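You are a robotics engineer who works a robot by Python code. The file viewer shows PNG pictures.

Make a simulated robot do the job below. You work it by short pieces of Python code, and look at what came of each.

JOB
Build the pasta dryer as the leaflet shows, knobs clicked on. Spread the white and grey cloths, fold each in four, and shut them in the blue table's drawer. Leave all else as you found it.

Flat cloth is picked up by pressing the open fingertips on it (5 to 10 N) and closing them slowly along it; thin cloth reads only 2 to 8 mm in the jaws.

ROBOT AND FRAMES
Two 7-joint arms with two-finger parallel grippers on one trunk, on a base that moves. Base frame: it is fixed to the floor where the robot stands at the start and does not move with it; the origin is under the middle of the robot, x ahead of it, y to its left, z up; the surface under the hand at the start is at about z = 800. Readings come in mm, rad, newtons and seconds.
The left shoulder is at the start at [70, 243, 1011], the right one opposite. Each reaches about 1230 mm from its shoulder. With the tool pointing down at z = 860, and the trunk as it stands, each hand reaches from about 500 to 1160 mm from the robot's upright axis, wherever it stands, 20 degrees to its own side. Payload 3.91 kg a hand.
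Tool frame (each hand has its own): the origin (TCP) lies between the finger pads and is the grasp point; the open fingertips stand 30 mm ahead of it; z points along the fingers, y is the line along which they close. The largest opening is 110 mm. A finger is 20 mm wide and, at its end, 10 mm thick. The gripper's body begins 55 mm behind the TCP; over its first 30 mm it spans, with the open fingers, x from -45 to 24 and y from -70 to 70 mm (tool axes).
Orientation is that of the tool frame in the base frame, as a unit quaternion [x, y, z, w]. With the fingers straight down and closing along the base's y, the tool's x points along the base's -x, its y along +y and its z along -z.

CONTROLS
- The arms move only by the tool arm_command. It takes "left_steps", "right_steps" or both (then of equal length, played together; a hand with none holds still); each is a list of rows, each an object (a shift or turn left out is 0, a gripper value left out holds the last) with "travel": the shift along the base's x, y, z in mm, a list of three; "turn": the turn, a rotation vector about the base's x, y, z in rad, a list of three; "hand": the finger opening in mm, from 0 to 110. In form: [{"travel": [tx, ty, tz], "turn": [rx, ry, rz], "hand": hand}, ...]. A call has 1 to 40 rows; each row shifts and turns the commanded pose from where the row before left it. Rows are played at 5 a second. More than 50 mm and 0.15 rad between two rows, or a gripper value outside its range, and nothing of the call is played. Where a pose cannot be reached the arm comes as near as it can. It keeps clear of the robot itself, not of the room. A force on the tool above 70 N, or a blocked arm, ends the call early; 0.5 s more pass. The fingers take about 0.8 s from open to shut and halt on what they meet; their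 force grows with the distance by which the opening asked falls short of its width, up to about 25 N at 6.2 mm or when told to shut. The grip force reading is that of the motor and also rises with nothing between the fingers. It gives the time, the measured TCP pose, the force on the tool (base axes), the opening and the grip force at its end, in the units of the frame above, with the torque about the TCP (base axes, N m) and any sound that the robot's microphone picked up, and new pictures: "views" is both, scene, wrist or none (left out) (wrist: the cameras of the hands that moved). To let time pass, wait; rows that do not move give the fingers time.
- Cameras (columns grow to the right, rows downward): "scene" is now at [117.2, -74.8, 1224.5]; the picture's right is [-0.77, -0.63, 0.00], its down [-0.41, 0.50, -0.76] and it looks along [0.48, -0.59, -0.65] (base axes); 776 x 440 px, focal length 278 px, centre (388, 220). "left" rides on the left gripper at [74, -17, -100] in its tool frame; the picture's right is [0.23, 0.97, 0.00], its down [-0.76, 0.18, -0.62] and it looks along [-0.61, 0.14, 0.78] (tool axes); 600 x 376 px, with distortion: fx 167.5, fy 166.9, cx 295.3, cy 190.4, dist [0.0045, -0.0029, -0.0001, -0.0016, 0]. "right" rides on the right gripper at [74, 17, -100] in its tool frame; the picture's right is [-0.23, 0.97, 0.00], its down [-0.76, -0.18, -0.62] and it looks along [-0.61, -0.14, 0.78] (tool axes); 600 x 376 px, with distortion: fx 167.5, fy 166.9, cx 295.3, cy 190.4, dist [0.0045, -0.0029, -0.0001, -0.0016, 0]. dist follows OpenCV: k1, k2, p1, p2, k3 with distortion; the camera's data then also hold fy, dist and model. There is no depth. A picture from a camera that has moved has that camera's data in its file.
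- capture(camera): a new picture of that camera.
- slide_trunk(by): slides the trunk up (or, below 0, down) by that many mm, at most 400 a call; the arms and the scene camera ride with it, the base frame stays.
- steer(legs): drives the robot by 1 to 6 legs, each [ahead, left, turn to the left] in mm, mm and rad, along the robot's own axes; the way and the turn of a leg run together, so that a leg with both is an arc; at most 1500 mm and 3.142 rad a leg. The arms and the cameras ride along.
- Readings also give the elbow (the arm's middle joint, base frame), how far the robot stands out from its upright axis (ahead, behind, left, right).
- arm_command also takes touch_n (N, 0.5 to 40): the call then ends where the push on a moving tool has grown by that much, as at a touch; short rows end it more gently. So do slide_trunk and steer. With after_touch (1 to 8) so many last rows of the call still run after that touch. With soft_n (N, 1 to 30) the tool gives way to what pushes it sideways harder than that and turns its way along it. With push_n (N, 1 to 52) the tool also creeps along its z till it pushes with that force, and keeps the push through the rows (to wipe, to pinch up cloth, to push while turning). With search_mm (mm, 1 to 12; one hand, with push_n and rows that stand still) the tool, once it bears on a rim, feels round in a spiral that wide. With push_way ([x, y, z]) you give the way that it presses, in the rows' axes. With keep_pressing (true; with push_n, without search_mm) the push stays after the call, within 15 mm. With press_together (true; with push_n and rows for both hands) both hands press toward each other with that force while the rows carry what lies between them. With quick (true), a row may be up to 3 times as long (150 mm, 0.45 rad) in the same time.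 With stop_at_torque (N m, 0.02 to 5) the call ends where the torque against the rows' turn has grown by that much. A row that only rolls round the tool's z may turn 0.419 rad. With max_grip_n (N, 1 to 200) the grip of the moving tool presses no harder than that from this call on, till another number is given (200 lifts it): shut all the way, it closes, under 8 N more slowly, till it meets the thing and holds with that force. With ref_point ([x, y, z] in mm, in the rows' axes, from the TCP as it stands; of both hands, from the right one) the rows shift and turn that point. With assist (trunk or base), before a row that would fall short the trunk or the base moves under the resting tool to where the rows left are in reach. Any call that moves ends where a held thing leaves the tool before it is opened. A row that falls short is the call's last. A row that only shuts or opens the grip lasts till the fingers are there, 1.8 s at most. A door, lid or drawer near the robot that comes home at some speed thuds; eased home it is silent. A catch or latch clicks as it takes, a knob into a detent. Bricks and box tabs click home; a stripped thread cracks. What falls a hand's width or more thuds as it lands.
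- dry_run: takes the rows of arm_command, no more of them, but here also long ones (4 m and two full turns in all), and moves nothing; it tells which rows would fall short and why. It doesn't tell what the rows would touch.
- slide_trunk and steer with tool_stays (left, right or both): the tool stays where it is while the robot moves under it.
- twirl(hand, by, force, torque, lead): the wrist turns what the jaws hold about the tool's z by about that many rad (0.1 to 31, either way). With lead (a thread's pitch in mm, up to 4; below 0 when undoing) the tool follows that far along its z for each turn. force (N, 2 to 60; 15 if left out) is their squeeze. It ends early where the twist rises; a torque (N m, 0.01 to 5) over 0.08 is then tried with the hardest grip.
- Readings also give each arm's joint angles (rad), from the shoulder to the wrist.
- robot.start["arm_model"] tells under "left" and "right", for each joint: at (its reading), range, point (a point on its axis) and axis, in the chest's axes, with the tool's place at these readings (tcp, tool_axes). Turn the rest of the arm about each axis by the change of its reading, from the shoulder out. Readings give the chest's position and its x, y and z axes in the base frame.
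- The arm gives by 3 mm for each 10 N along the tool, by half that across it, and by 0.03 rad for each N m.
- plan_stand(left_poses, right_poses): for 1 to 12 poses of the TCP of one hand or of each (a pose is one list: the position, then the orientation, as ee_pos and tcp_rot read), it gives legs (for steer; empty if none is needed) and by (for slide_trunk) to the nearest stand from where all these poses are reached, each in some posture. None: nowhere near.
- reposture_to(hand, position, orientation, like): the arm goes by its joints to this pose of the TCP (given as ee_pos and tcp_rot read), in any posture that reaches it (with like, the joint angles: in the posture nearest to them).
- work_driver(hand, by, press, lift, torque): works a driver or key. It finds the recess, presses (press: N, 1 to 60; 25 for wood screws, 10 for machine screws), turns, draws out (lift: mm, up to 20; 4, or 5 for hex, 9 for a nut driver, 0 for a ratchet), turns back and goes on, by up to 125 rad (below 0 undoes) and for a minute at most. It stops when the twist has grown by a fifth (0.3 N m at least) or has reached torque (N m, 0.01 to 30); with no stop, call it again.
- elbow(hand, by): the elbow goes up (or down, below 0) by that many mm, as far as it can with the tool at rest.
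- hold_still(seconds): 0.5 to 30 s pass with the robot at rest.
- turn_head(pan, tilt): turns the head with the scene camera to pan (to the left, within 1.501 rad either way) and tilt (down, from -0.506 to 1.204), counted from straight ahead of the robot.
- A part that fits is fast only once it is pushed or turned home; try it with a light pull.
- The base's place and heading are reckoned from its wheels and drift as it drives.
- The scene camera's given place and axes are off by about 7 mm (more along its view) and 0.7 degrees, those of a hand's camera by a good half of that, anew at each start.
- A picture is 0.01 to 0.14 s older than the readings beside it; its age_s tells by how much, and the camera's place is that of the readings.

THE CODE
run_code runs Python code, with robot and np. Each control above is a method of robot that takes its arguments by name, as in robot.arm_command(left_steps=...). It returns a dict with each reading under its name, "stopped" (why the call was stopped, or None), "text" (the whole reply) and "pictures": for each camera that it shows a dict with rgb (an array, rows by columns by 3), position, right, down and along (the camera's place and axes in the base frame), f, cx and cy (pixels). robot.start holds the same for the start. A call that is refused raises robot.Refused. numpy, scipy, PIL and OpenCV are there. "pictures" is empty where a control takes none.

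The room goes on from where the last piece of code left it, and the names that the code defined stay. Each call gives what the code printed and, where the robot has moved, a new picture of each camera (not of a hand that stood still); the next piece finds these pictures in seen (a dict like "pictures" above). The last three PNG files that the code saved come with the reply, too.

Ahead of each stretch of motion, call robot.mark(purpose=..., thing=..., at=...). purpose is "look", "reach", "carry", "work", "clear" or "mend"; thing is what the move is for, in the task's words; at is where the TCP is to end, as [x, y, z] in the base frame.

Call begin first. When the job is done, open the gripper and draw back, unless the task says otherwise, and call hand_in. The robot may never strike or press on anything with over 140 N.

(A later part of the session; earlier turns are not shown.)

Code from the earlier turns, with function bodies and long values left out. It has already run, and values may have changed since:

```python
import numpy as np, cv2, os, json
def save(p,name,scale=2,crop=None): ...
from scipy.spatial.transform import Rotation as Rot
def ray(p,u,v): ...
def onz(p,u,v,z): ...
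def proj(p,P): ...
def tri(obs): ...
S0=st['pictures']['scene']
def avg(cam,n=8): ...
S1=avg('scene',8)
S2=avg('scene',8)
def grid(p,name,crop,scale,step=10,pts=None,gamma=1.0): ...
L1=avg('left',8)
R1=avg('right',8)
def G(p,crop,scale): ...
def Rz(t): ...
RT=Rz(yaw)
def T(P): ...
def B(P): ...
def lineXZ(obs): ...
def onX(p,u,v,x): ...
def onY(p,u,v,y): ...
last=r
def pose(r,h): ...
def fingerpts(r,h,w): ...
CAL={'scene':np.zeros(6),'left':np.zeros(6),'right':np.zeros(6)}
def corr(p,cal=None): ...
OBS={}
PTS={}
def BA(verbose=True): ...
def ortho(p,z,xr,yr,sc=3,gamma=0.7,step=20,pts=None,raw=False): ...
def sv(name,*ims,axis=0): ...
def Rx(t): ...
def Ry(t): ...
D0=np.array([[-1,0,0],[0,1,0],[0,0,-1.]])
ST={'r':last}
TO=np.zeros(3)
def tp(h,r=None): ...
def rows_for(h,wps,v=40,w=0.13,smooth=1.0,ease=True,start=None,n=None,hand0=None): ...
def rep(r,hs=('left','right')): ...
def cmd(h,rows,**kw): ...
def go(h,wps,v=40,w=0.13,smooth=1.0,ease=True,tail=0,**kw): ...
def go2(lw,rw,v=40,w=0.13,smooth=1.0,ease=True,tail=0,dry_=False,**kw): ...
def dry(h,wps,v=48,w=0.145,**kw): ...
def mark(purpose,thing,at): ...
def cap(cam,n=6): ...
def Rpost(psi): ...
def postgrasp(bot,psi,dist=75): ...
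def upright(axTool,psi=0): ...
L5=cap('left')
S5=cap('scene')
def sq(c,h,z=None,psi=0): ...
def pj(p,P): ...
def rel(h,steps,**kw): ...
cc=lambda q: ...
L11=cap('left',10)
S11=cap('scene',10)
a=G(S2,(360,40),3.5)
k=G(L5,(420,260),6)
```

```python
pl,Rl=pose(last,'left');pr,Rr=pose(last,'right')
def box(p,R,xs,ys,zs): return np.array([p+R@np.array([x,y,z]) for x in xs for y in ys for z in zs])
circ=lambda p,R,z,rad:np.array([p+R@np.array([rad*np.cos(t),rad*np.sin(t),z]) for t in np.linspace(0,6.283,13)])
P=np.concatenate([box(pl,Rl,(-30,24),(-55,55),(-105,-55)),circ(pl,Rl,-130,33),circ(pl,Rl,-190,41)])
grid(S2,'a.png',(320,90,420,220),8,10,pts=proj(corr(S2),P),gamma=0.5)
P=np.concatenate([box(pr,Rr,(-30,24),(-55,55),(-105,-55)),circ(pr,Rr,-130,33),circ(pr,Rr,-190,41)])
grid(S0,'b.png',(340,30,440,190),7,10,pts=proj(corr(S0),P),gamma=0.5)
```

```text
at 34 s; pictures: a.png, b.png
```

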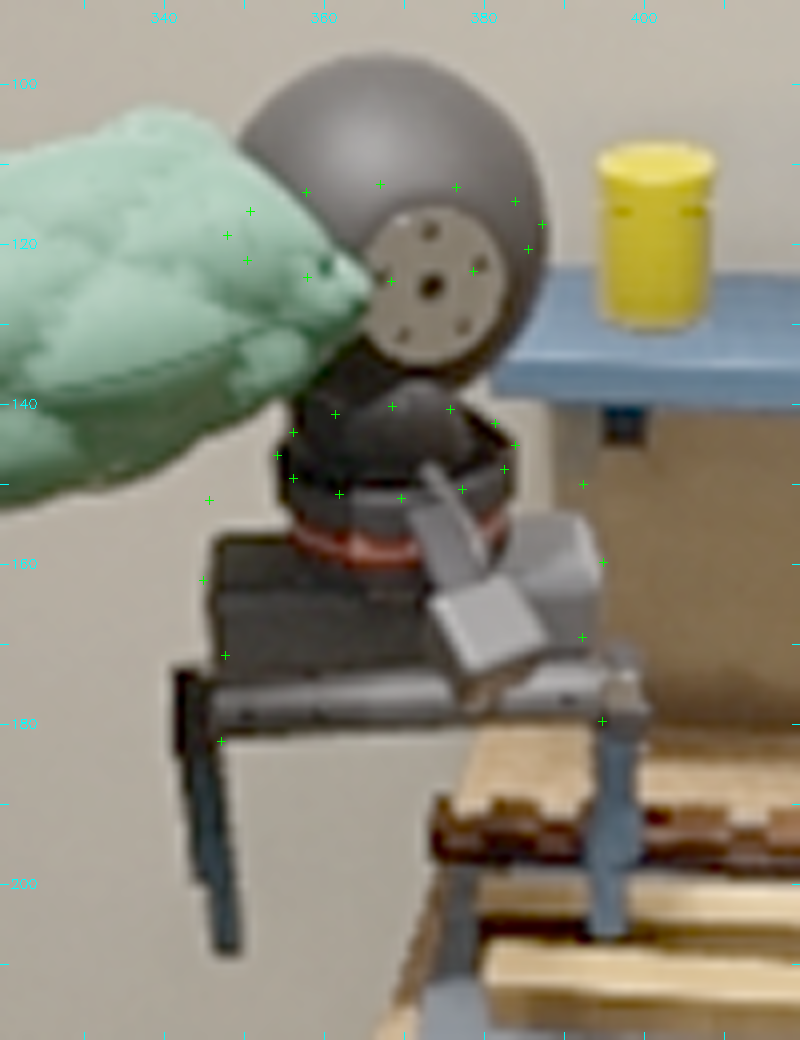

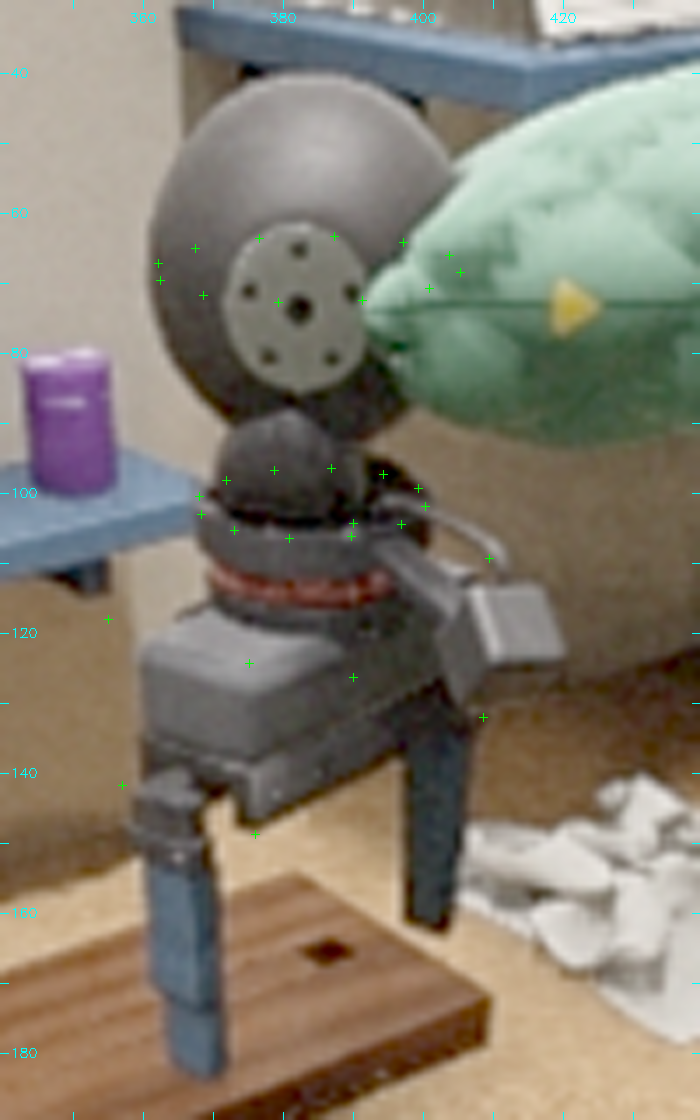

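```python
pl,Rl=pose(S11['st'],'left')
P=np.concatenate([box(pl,Rl,(-45,-22,24),(-56,),(-97,-55)),circ(pl,Rl,-130,33)])
grid(S11,'a.png',(445,120,565,220),10,10,pts=proj(corr(S11),P),gamma=0.5)
```

```text
at 34 s; pictures: a.png
```

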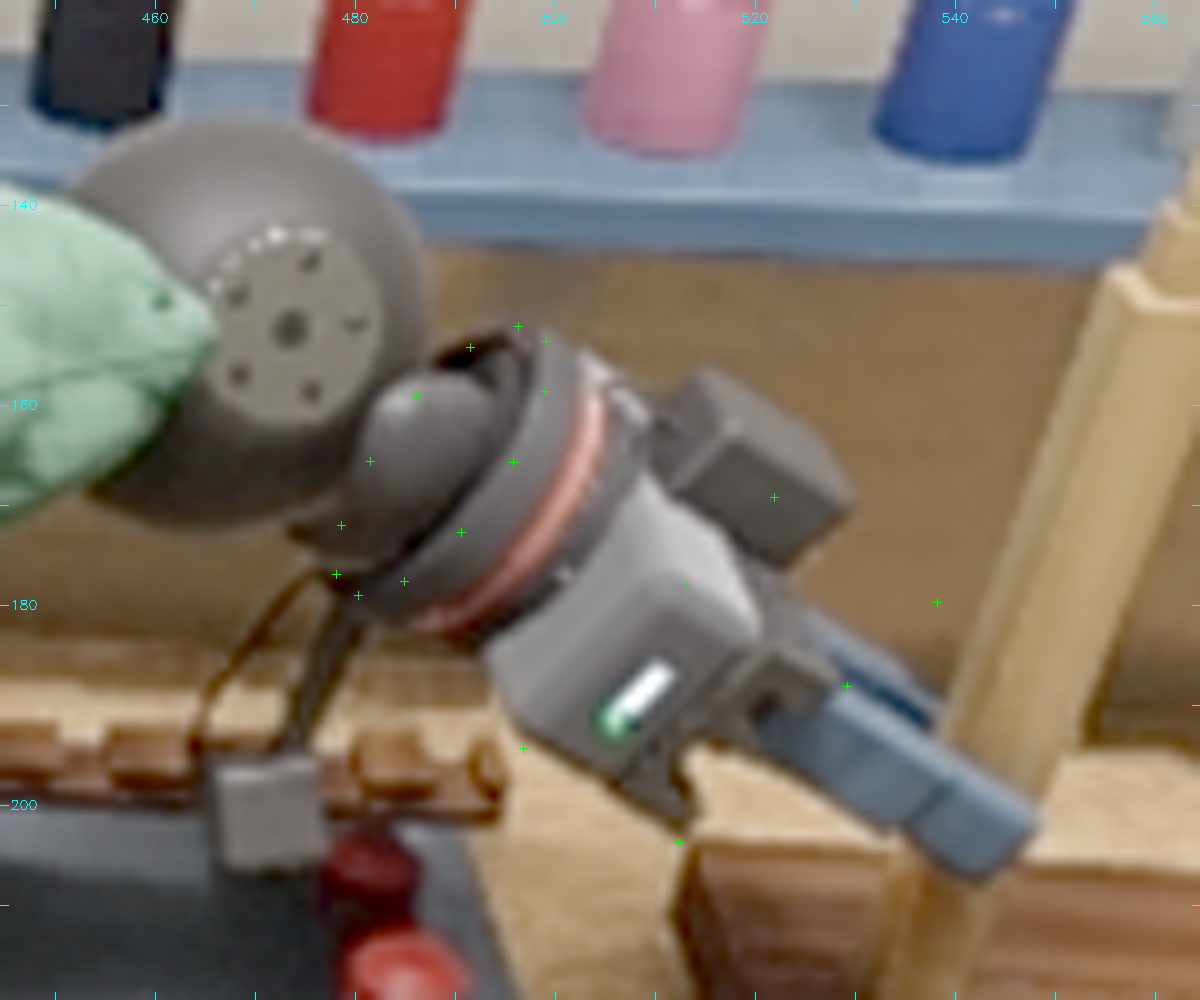

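```python
a=G(S2,(360,40),3.5);b=G(S0,(60,0),3)
print('shelf left end',onX(*cc(a(76,334)),841),onX(*cc(b(57,503)),841),'right end',onX(*cc(a(1061,368)),841))
print('leaflet shelf FL corner',T(tri([cc(b(1068,112)),cc(G(S1,(290,145),10)(410,1015))])[0]),'back-left',onX(*cc(a(1203,74)),915),onX(*cc(b(915,92)),915))
def Rside(psi,lean): return Rz(psi)@Rx(-lean)@Rz(-np.pi/2)@D0    # lean>0: body toward +Y'
LE=np.radians(40)
cb1=np.array([815.2,88.5,816.]);psc=0.045
Rc1=Rside(psc,LE);print(Rc1.round(2).tolist())
gc1=cb1-Rc1@np.array([2,0,21.]);gc1[2]=808.3+1.0+30*np.cos(LE)+10*np.sin(LE);print(gc1)
Rpl=Rside(np.pi/2,LE);print(Rpl.round(2).tolist())
hTool=Rc1.T@(cb1-gc1)
pl_=np.array([726.5,-474.3,1013])-Rpl@hTool;print(pl_)
p,R=tp('left')
dry('left',[(p+[0,55,32],R),([745,60,900],Rc1),(gc1-30*Rc1[:,2],Rc1),(gc1,Rc1),(gc1+[-40,10,40],Rc1),([700,0,1050],Rside(0.5,LE)),(pl_+[0,100,70],Rpl),(pl_+[0,0,50],Rpl),(pl_,Rpl)])
```

```text
shelf left end [841.  147.6 975.9] [841.  147.8 978.9] right end [ 841.  -505.1  980.8]
leaflet shelf FL corner [ 674.9 -522.3 1147.5] back-left [ 915.  -541.4 1139.4] [ 915.  -542.6 1141. ]
[[-0.03, 1.0, 0.03], [0.77, 0.04, -0.64], [-0.64, -0.0, -0.77]]
[814.7 100.5 838.7]
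[[-0.77, 0.0, 0.64], [-0.0, 1.0, -0.0], [-0.64, -0.0, -0.77]]
[ 714.5 -474.3 1035.7]
27 left hand would fall short: row 23, 24, 25, 26, 27 (row 23: the arm would meet the other arm; short by 38.0 mm and 0.087 rad; no clear posture reaches the last pose from here; it does with the base -141.0 mm ahead and -141.0 to the left; with assist the robot looks for a place from which the rows are in reach)
at 34 s; pictures: scene
```

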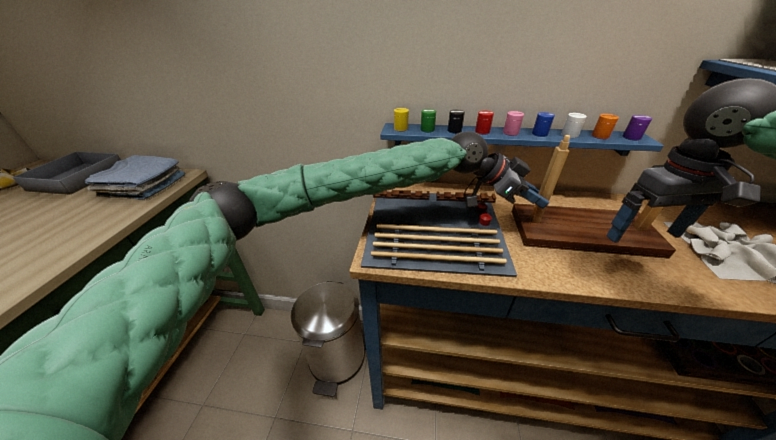

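```python
mark('clear','second post',[726.5,-167,928])
r=rel('left',[{'hand':44},{'hand':44}])
p,R=tp('left')
mark('reach','first crossbar',gc1)
lw=[(p+[0,55,32],R),([740,20,915],Rside(0,np.radians(48))),([785,120,880],Rc1,42),(gc1-32*Rc1[:,2],Rc1,42)]
rw=[([560,-520,985],None),([530,-690,990],D0)]
r=go2(lw,rw,tail=1)
L12=cap('left');R12=cap('right');S12=cap('scene',10)
sv('a.png',ortho(L12,824,(760,860),(-20,200),5,gamma=0.5,pts=[cb1]))
grid(S12,'b.png',(520,100,720,260),7,10,gamma=0.7)
```

```text
left T [ 726.9 -222.6  895.3] z [0.008, -0.868, -0.497] y [1.0, 0.009, 0.0] F [-0.6  0.5  0.5] Tq [0.02, -0.05, 0.08] w 44.0 gf 0.0 elb [526. 403. 934.] q [1.42, 0.12, -1.42, 1.62, 1.84, -0.72, -0.48]
t 34.9 stopped None ["left joints allow a turn about the tool's z of: [2.443, -4.014]"]
left T [813.5 121.1 863.4] z [0.022, -0.644, -0.765] y [0.999, 0.042, -0.007] F [-0.5  0.2  0.4] Tq [0.0, -0.06, 0.03] w 44.0 gf 0.1 elb [438. 584. 967.] q [1.47, 0.49, -1.42, 1.56, 1.96, -1.15, -0.79]
right T [ 528.9 -689.6  991.7] z [0.002, 0.0, -1.0] y [-0.001, 1.0, 0.0] F [-0.2  0.1  0.1] Tq [-0.02, -0.03, 0.0] w 110.0 gf 0.0 elb [  21. -718. 1196.] q [0.95, 2.18, -0.94, 1.97, -1.22, 1.52, -3.01]
t 38.9 stopped None ["left joints allow a turn about the tool's z of: [2.269, -4.189]", "right joints allow a turn about the tool's z of: [6.283, 0.0]"]
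at 39 s; pictures: scene, right, left, a.png, b.png
```

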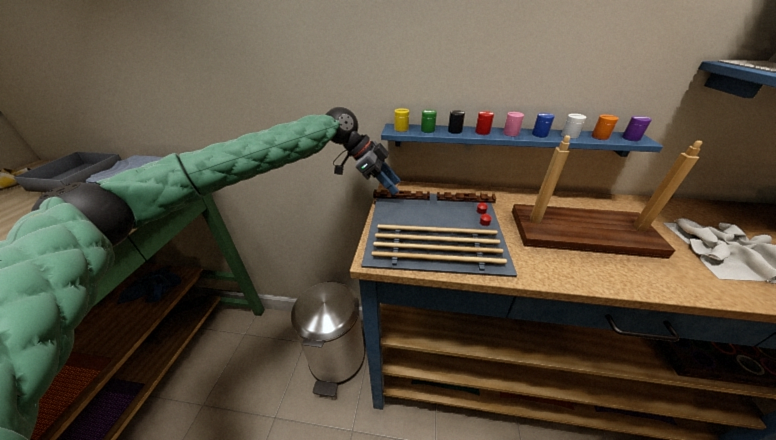

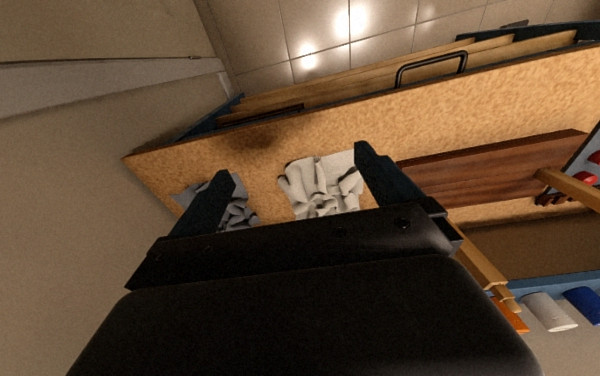

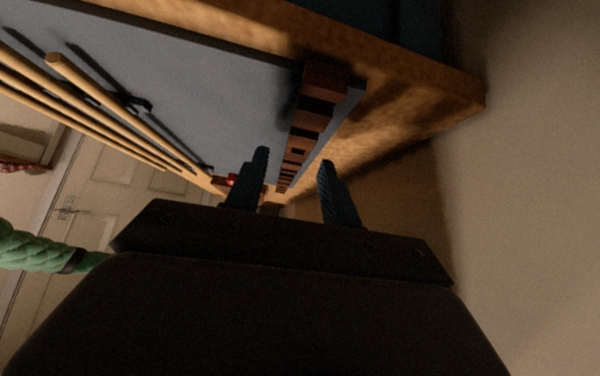

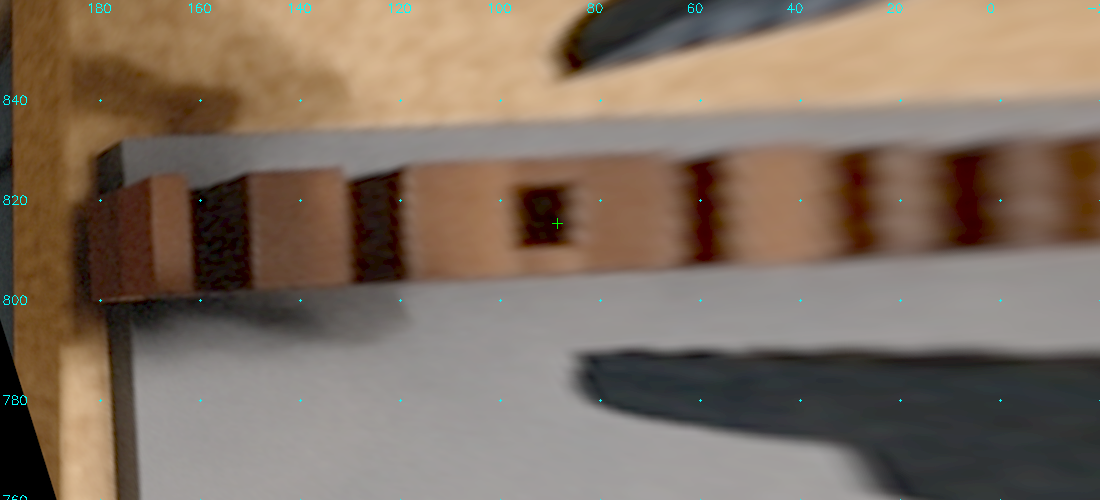

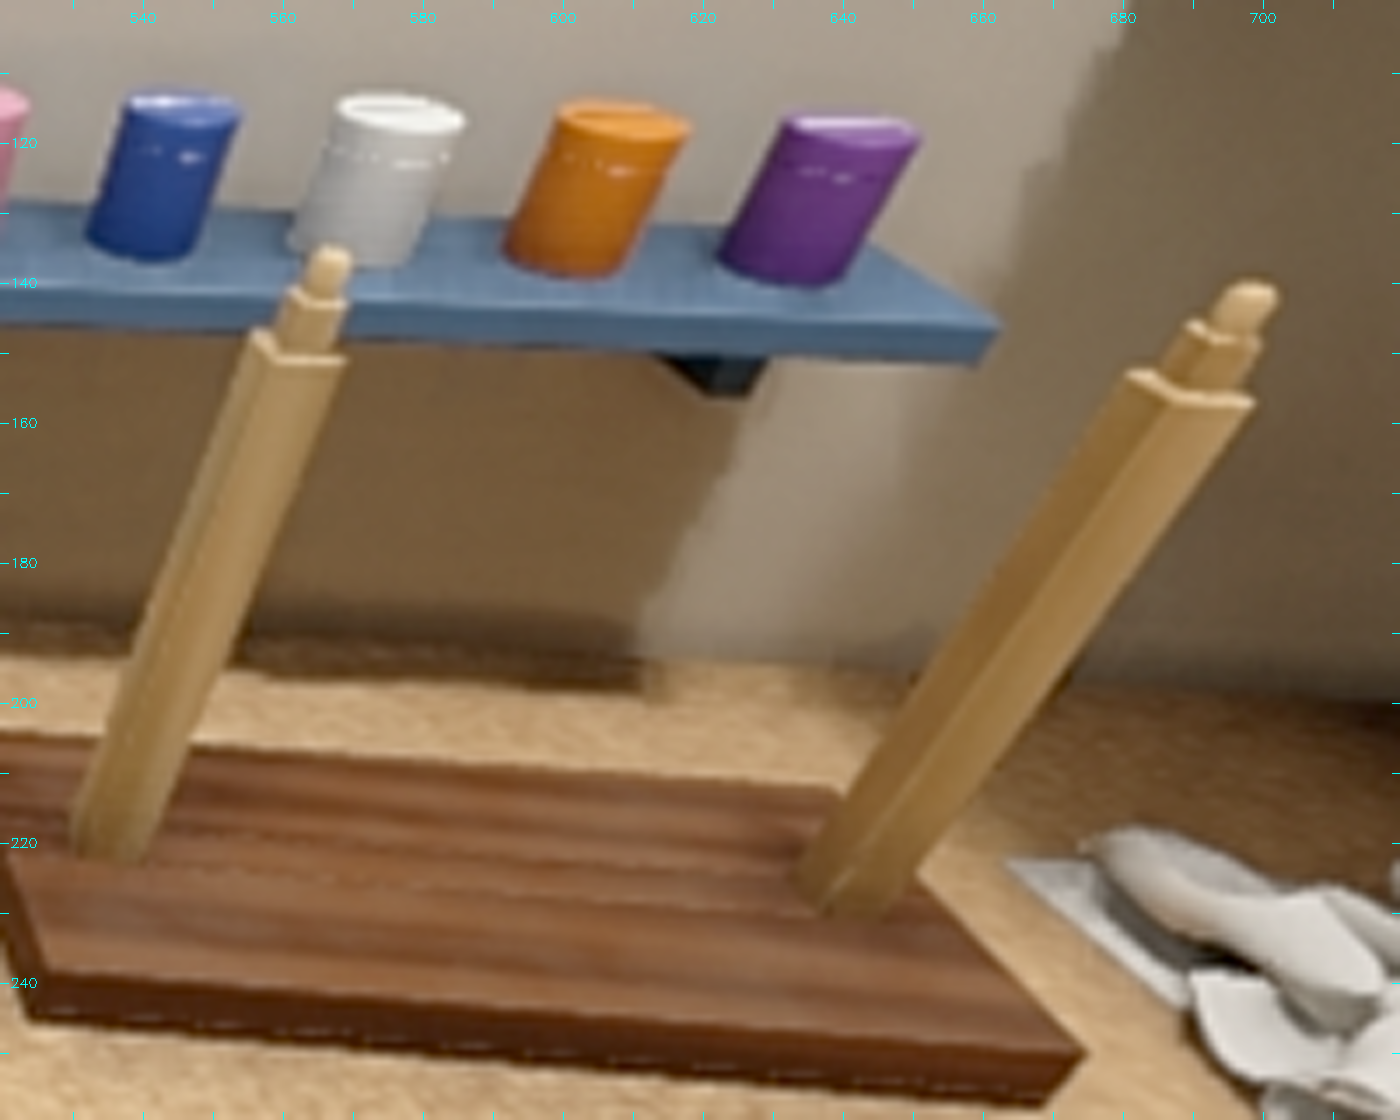

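```python
cb1=np.array([816.3,89.0,815.3])
gc1=cb1-Rc1@np.array([2,0,21.]);gc1[2]=838.7
mark('reach','first crossbar',gc1)
rows=rows_for('left',[(gc1,Rc1,36)],v=16)+[{'hand':0},{},{}]
r=cmd('left',rows)
L13=cap('left')
sv('a.png',ortho(L13,823,(760,860),(-20,200),5,gamma=0.5,pts=[cb1]))
grid(R12,'b.png',(460,250,560,350),10,10,gamma=0.6)
```

```text
left T [815.9 101.4 838.4] z [0.03, -0.64, -0.768] y [0.999, 0.04, 0.006] F [-0.4  0.4  0.4] Tq [-0.02, -0.05, 0.03] w 23.5 gf 24.9 elb [445. 572. 954.] q [1.44, 0.46, -1.43, 1.56, 1.92, -1.12, -0.78]
t 40.8 stopped None ["left joints allow a turn about the tool's z of: [2.269, -4.189]"]
at 41 s; pictures: scene, left, a.png, b.png
```

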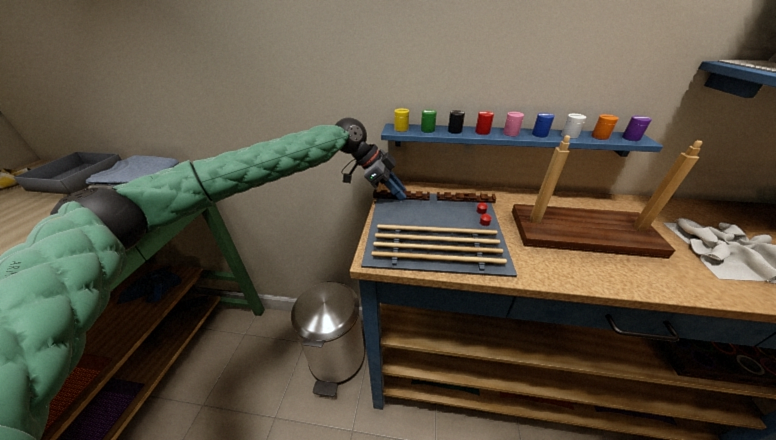

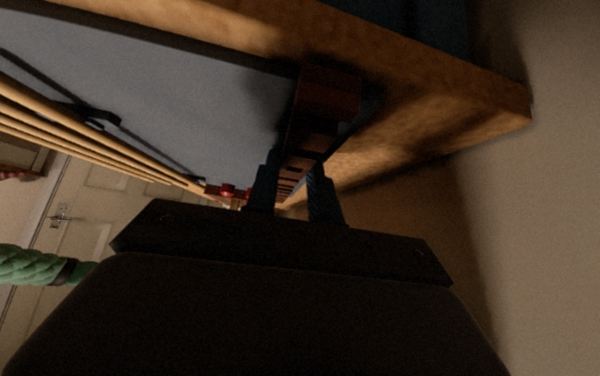

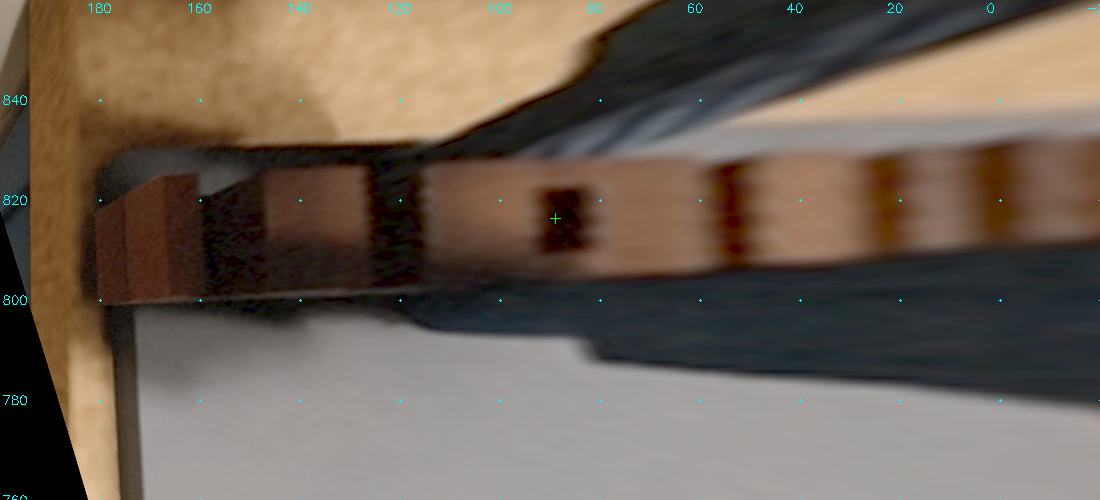

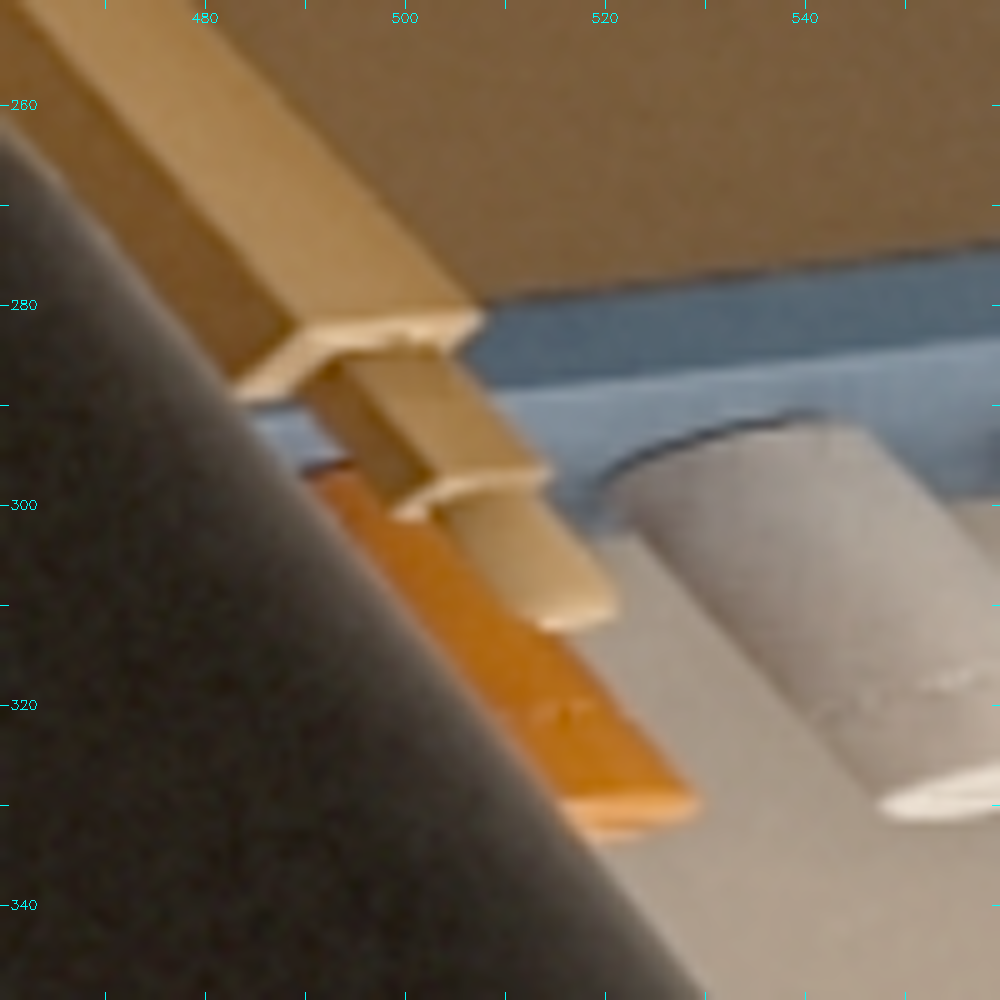

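```python
k=G(S12,(520,100),7);m=G(R12,(460,250),10)
OBS.update(sh_nl=[k(1168,400),m(484,314)],sh_nr=[k(1255,404),m(302,320)],te_nl=[k(1209,340),m(552,470)],te_nr=[k(1262,338),m(435,477)],pegR=[k(1254,289),m(572,622)])
BA(False)
for n in('sh_nl','sh_nr','te_nl','te_nr','pegR','hR_nl','hR_fl','hR_nr'): print(n,PTS[n],tri([cc(q) for q in OBS[n]])[1])
pg,Rg=tp('left')
ax=np.cross([0,0,1.],Rg[:,1]);ax/=np.linalg.norm(ax);up=np.cross(Rg[:,1],ax)
hW=pg+ax*(89.0-pg[1])/ax[1];hW[2]=807.5
hTool=Rg.T@(hW-pg);hTool[1]=0;upTool=Rg.T@up;print(hTool,upTool.round(3).tolist())
def level(upTool,ydir):
    Mt=np.stack([upTool,[0,1,0],np.cross(upTool,[0,1,0])],1)
    Mw=np.stack([[0,0,1],ydir,np.cross([0,0,1],ydir)],1)
    return Mw@Mt.T
Rpl=level(upTool,np.array([0,1,0.]));print(Rpl.round(3).tolist())
pl_=np.array([726.5,-474.3,1045])-Rpl@hTool;print(pl_)
path=[(pg+[-15,12,25],Rg),([740,110,930],Rg),([680,-60,1080],Rside(0.8,LE)),(pl_+[-20,150,45],Rpl),(pl_+[0,0,15],Rpl),(pl_,Rpl)]
dry('left',path+[(pl_-[0,0,45],Rpl)])
```

```text
scene [-2.5 -2.5 -6.9] [0.37, -0.68, 0.12]
left [1.  3.  1.4] [-0.2, 0.05, 0.21]
right [ 4.3 -0.1  0.9] [-0.24, 0.59, -0.03]
g [-0.6  0.7 -0.2]
sh_nl [ 718.  -464.3 1005.5] [array([ 0.1, -0.2]), array([-0.2, -0.3])]
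sh_nr [ 716.4 -484.5 1005. ] [array([-0.1,  0.2]), array([0.2, 0.3])]
te_nl [ 722.4 -468.3 1020.8] [array([ 0. , -0.1]), array([-0.1, -0.2])]
te_nr [ 722.2 -480.6 1020.8] [array([-0.1,  0.3]), array([0.3, 0.6])]
pegR [ 727.8 -474.9 1033.8] [array([ 0.1, -0.3]), array([-0.3, -0.5])]
hR_nl [ 715.6 -464.   825.6] [array([ 0.3, -0.6]), array([ 0.2, -0.1]), array([ 0.4, -0.1])]
hR_fl [ 736.8 -464.5  825.1] [array([-0. , -0.2]), array([-0. ,  0.1])]
hR_nr [ 715.7 -483.2  826.1] [array([ 0.2, -0.7]), array([0.3, 0. ]), array([ 0.5, -0.1])]
[10.3  0.  31.7] [-0.641, 0.0, -0.768]
[[-0.768, 0.0, 0.641], [0.0, 1.0, 0.0], [-0.641, 0.0, -0.768]]
[ 714.1 -474.3 1075.9]
19 left hand would fall short: row 15, 16, 17, 18 (row 15: the arm would meet the robot's body; short by 22.0 mm and 0.017 rad; no clear posture reaches the last pose from here; it does with the base -141.0 mm ahead and -141.0 to the left; with assist the robot looks for a place from which the rows are in reach)
at 41 s; pictures: scene
```

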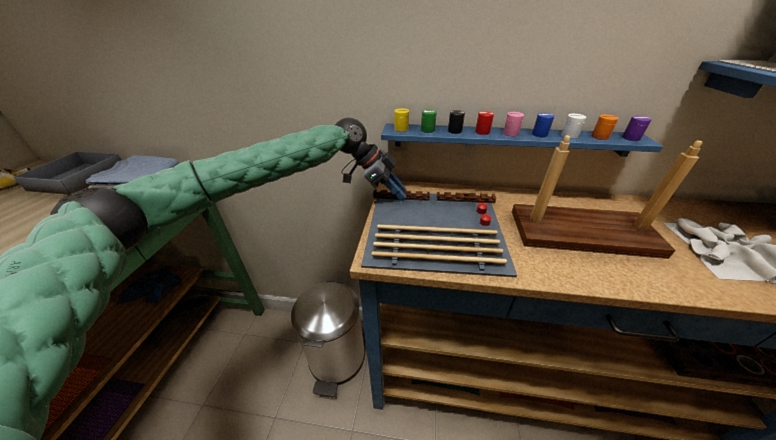

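```python
sv('a.png',ortho(R1,806,(520,910),(-1060,-500),2,gamma=0.6),ortho(R12,806,(520,910),(-1060,-500),2,gamma=0.6))
sv('b.png',ortho(S0,806,(520,910),(-1060,-500),2,gamma=0.6),ortho(S1,806,(520,910),(-1060,-500),2,gamma=0.6))
print('wall foot',[T(onz(corr(R12),u,v,0)) for u,v in((233,78),(210,25),(200,0))])
print('table FR',T(onz(corr(R12),122,158,803)))
print('green',[T(onz(corr(S5),u,v,803)) for u,v in((207,171),(0,322),(0,200))])
```

```text
wall foot [array([  476.2, -1009. ,     0. ]), array([  263.2, -1020.8,     0. ]), array([  182.6, -1021.7,     0. ])]
table FR [  532.6 -1018.7   803. ]
green [array([904.5, 764.1, 803. ]), array([326. , 749.3, 803. ]), array([ 660.8, 1260.6,  803. ])]
at 41 s; pictures: a.png, b.png
```

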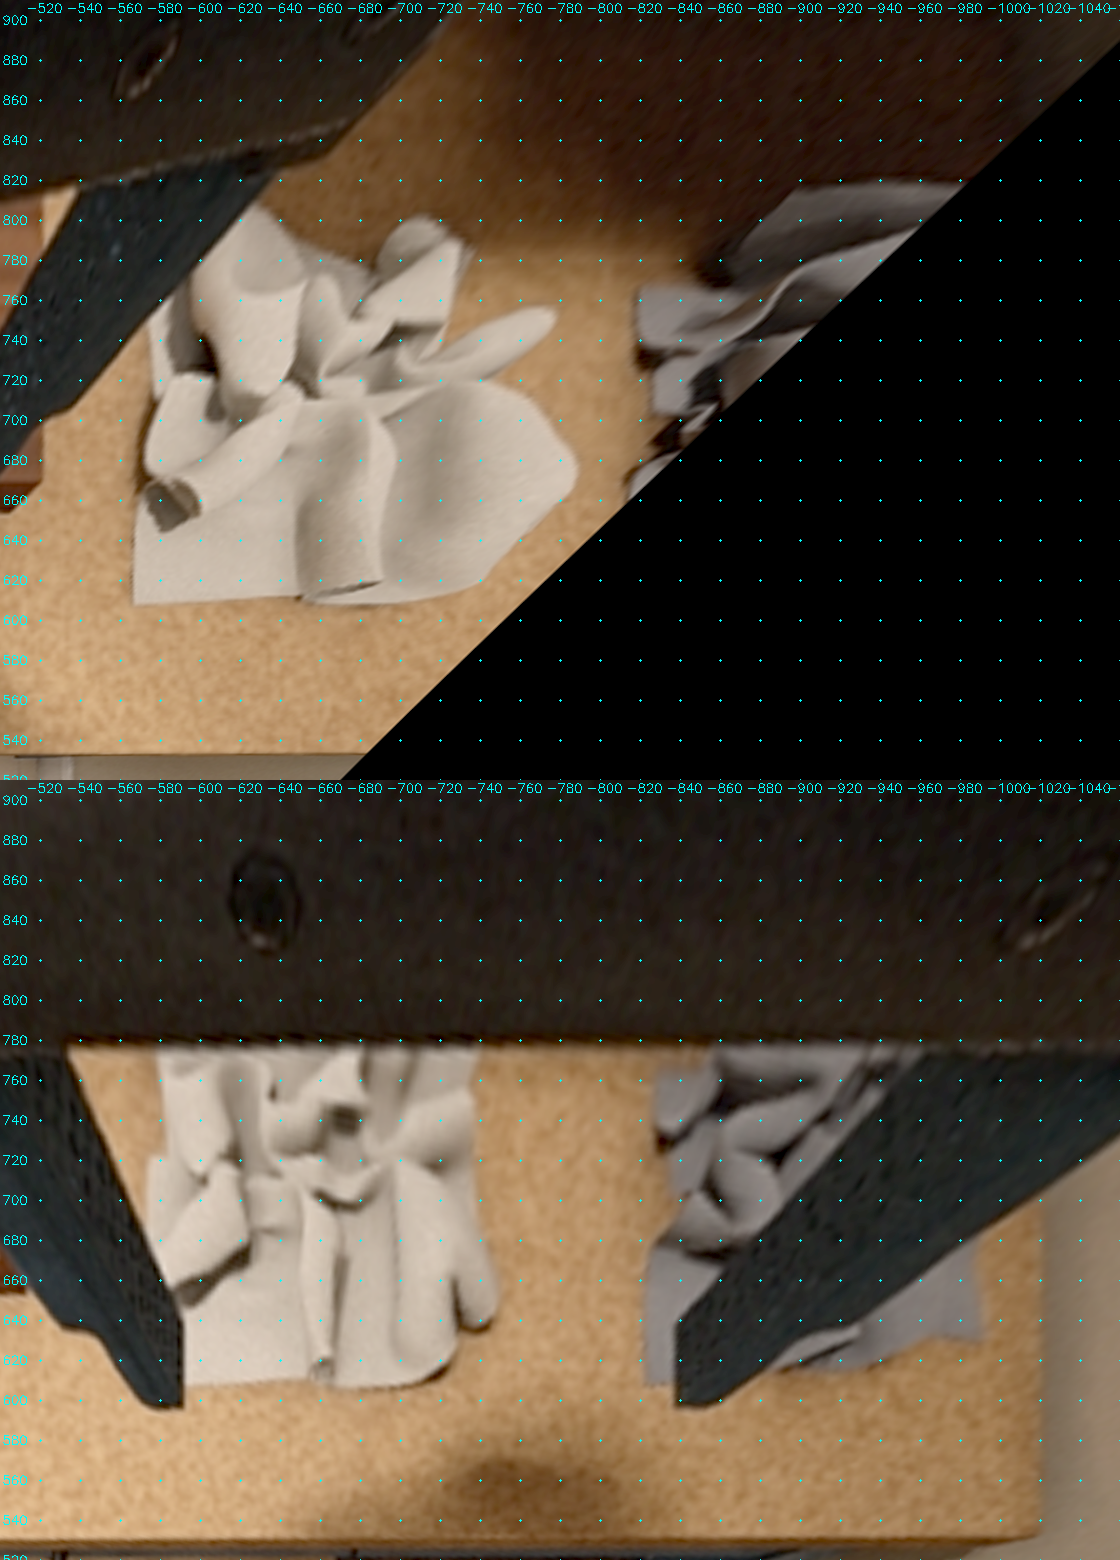

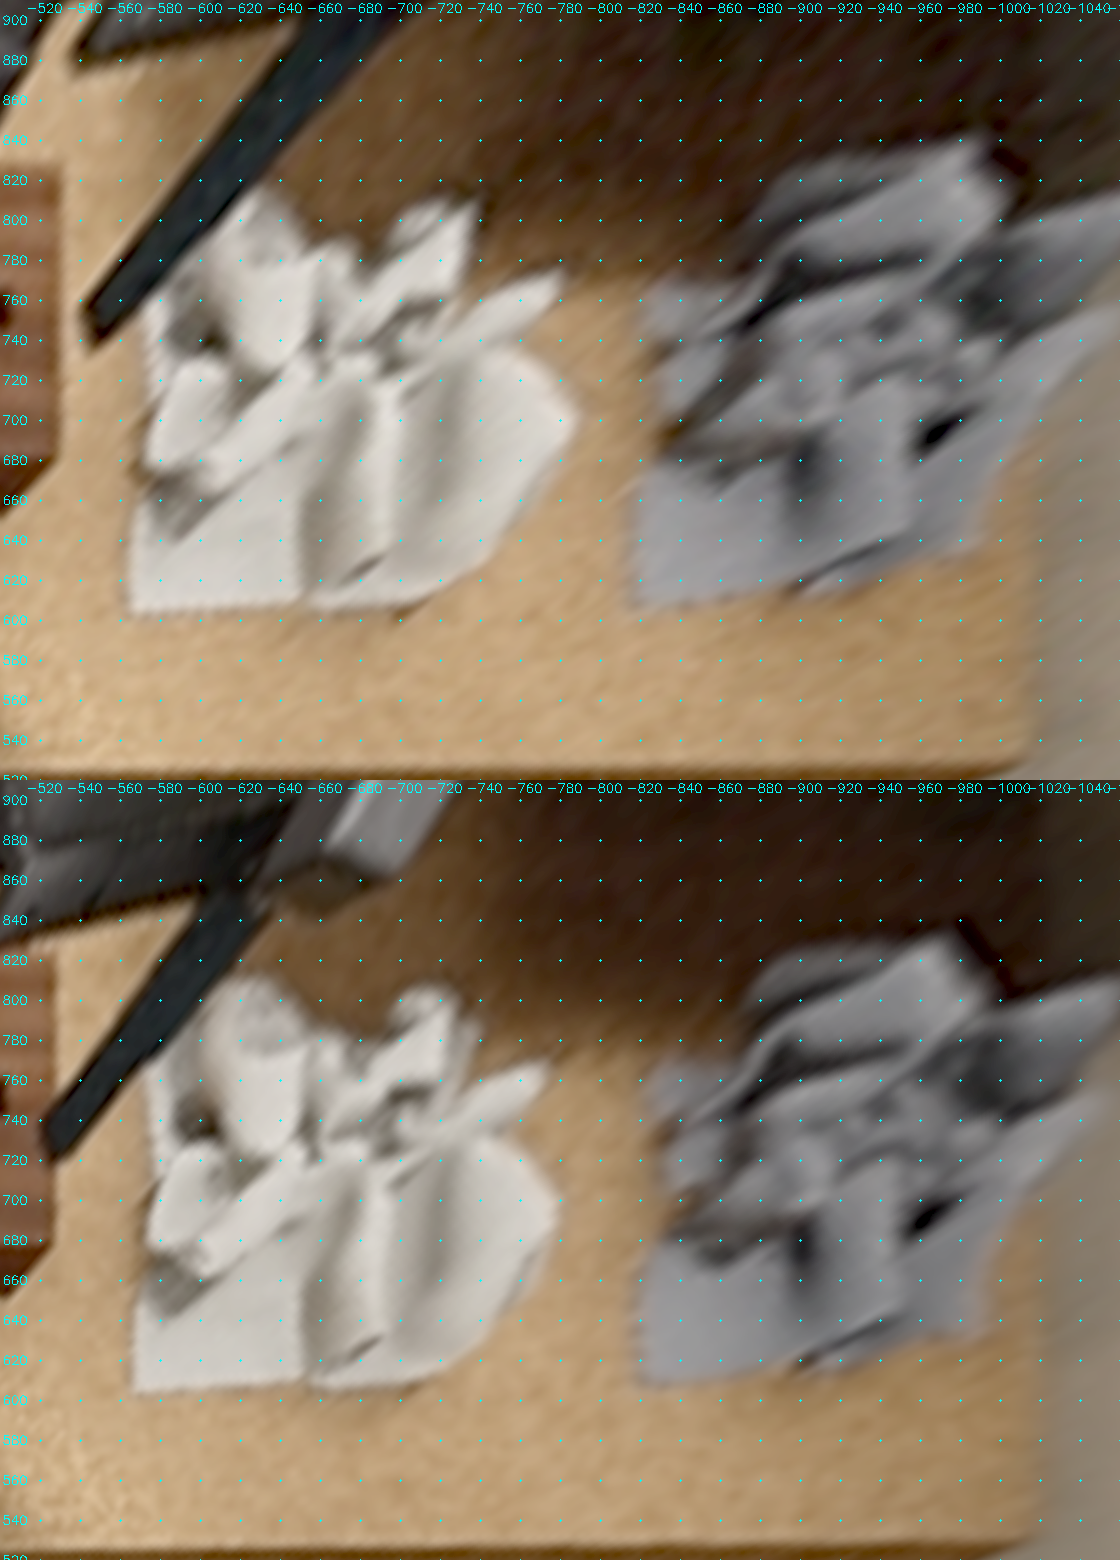

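```python
mark('carry','first crossbar',pl_-[0,0,40])
r=go('left',[(pg+[-15,12,25],Rg),([735,115,930],Rg),([700,90,1110],Rside(1.2,LE))])
```

```text
left T [ 700.7   89.2 1111.5] z [0.597, -0.228, -0.769] y [0.355, 0.935, -0.001] F [-0.2  0.3  0. ] Tq [-0.02, 0.01, -0.02] w 23.5 gf 24.9 elb [ 384.  593. 1207.] q [1.98, 0.53, -1.53, 1.98, 1.44, -1.21, 0.95]
t 44.0 stopped None ["left joints allow a turn about the tool's z of: [3.84, -2.094]"]
at 44 s; pictures: scene, left
```

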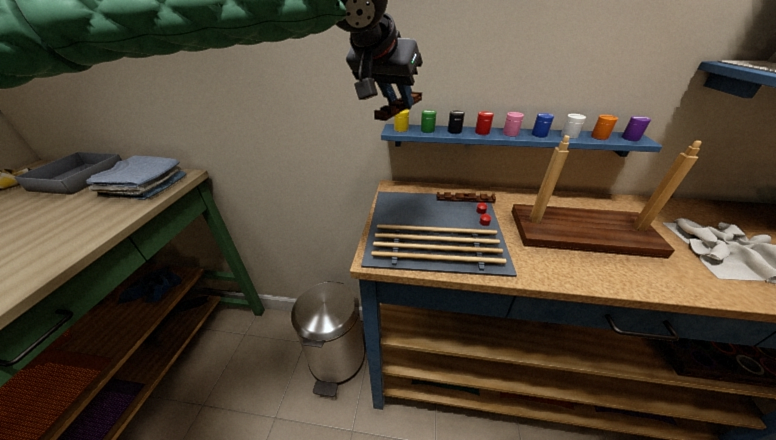

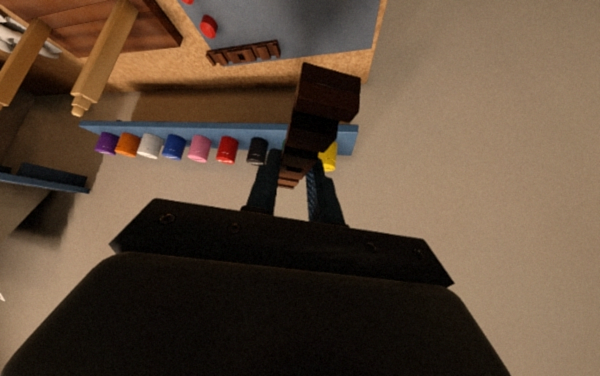

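```python
L14=cap('left',8);S14=cap('scene',8);R14=cap('right',8)
r=robot.steer(legs=[[0,0,-0.5]],tool_stays='right');ST['r']=r;rep(r);print(r['robot x, y, heading'],r['chest position'],r['head pan, tilt'])
L15=cap('left',8);S15=cap('scene',8);R15=cap('right',8)
```

```text
left T [ 656.2 -260.4 1110.6] z [0.412, -0.489, -0.769] y [0.765, 0.645, -0.0] F [0.5 0.2 0. ] Tq [-0.0, 0.05, -0.04] w 23.5 gf 24.9 elb [ 622.  334. 1208.] q [1.99, 0.53, -1.53, 1.99, 1.44, -1.21, 0.96]
right T [ 525.7 -693.1  991.7] z [-0.0, 0.002, -1.0] y [0.011, 1.0, 0.002] F [-0.4  0.1  0. ] Tq [-0.03, -0.06, 0.01] w 110.0 gf 0.1 elb [  78. -788.  971.] q [1.27, 1.22, -0.85, 1.82, -1.57, 2.02, -2.83]
t 52.6 stopped None []
[-4.2, -2.4, -0.505] [6.2, -7.0, 1009.6] [-0.099, 0.649]
at 53 s; pictures: scene, right, left
```

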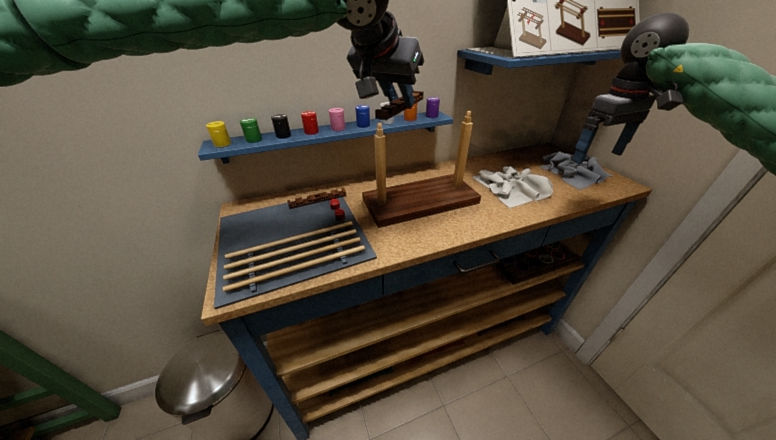

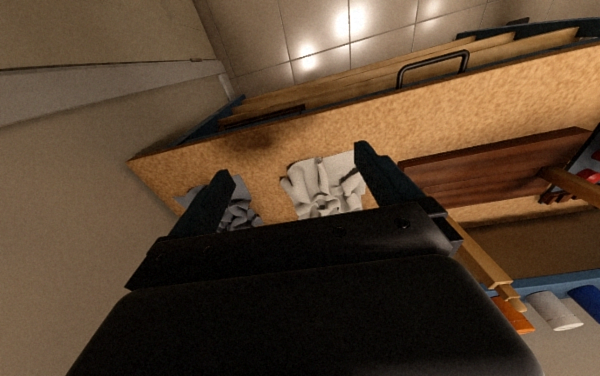

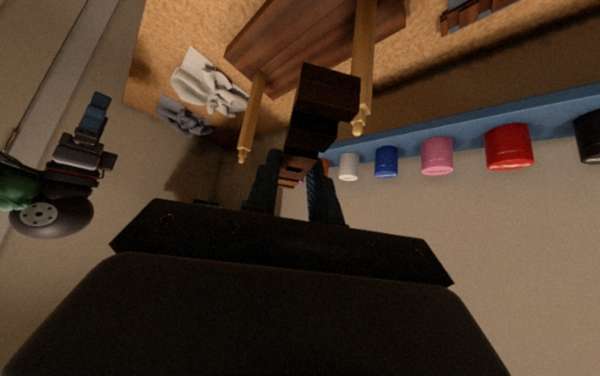

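```python
FRS=[dict(yaw=-0.238,off=np.zeros(3))]
for name,val in list(globals().items()):
    if isinstance(val,dict) and 'rgb' in val and 'cam' in val: val.setdefault('fr',0)
FRS.append(dict(yaw=-0.238,off=np.zeros(3)))
for p in(L15,S15,R15): p['fr']=1
def setframe():
    global RT,TO
    RT=Rz(FRS[-1]['yaw']);TO=FRS[-1]['off']
setframe()
def T(P): return np.array(P,float)@RT+TO
def B(P): return (np.array(P,float)-TO)@RT.T
def Tv(P): return np.array(P,float)@RT
def Bv(P): return np.array(P,float)@RT.T
def corr(p,cal=None):
    d=(cal or CAL)[p['cam']]
    Rm=np.stack([p['right'],p['down'],p['along']],1).astype(float)
    U,_,Vt=np.linalg.svd(Rm);Rm=U@Vt
    q=dict(p);pos=np.array(p['position'])+Rm@d[:3]
    R2=Rm@Rot.from_rotvec(d[3:]).as_matrix()
    f=FRS[p.get('fr',len(FRS)-1)];Ro=Rz(f['yaw'])
    q['position']=B(pos@Ro+f['off']);R2=RT@Ro.T@R2
    q['right'],q['down'],q['along']=R2[:,0],R2[:,1],R2[:,2]
    return q
def onX(p,u,v,x):
    o,d=ray(p,u,v);o=T(o);d=Tv(d);return o+d*(x-o[0])/d[0]
def onY(p,u,v,y):
    o,d=ray(p,u,v);o=T(o);d=Tv(d);return o+d*(y-o[1])/d[1]
def onZ(q,z): return T(onz(corr(q[0]),q[1],q[2],z))
def triT(qs):
    X,e=tri([cc(q) for q in qs]);return T(X),e
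def cap(cam,n=6):
    q=avg(cam,n);q['cam']=cam;q['st']=ST['r'];q['fr']=len(FRS)-1;return q
def rep(r,hs=('left','right')):
    for h in hs:
        p,R=tp(h,r)
        print(h,'T',p,'z',R[:,2].round(3).tolist(),'y',R[:,1].round(3).tolist(),'F',Tv(r[h+'_ft_force']),'Tq',Tv(r[h+'_wrist_torque']).round(2).tolist(),'w',r[h+'_grip_width'],'gf',r[h+'_finger_force'],'elb',T(r[h+'_elbow']).round(0),'q',np.round(r[h+'_joint angles'],2).tolist())
    keys=('clock','left_','right_','trunk travel','robot x','stands out','chest ','head pan','stopped in','left joints allow','right joints allow')
    extra=[l for l in r['text'].split('\n') if not l.startswith(keys)]
    print('t',r['clock'],'stopped',r['stopped'],extra)
def rel(h,steps,**kw):
    rows=[]
    for s_ in steps:
        if isinstance(s_,dict):
            d=dict(s_)
            if 'travel' in d: d['travel']=[float(x) for x in Bv(d['travel'])]
            if 'turn' in d: d['turn']=[float(x) for x in Bv(d['turn'])]
            rows.append(d)
        else: rows.append({'travel':[float(x) for x in Bv(s_)]})
    return cmd(h,rows,**kw)
known=np.array([PTS[n] for n in('sh_nl','sh_nr','te_nl','te_nr','pegR','hR_nl')]+[[726.8,-243.8,1033.6],[716.8,-234.2,1005],[716.8,-254.2,1005]])
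grid(R15,'a.png',(460,250,560,350),10,10,pts=pj(R15,known),gamma=0.6)
grid(L15,'b.png',(220,20,400,180),7,10,pts=pj(L15,known),gamma=0.6)
grid(S15,'c.png',(350,95,490,230),8,10,pts=pj(S15,known),gamma=0.6)
```

```text
at 53 s; pictures: a.png, b.png, c.png
```

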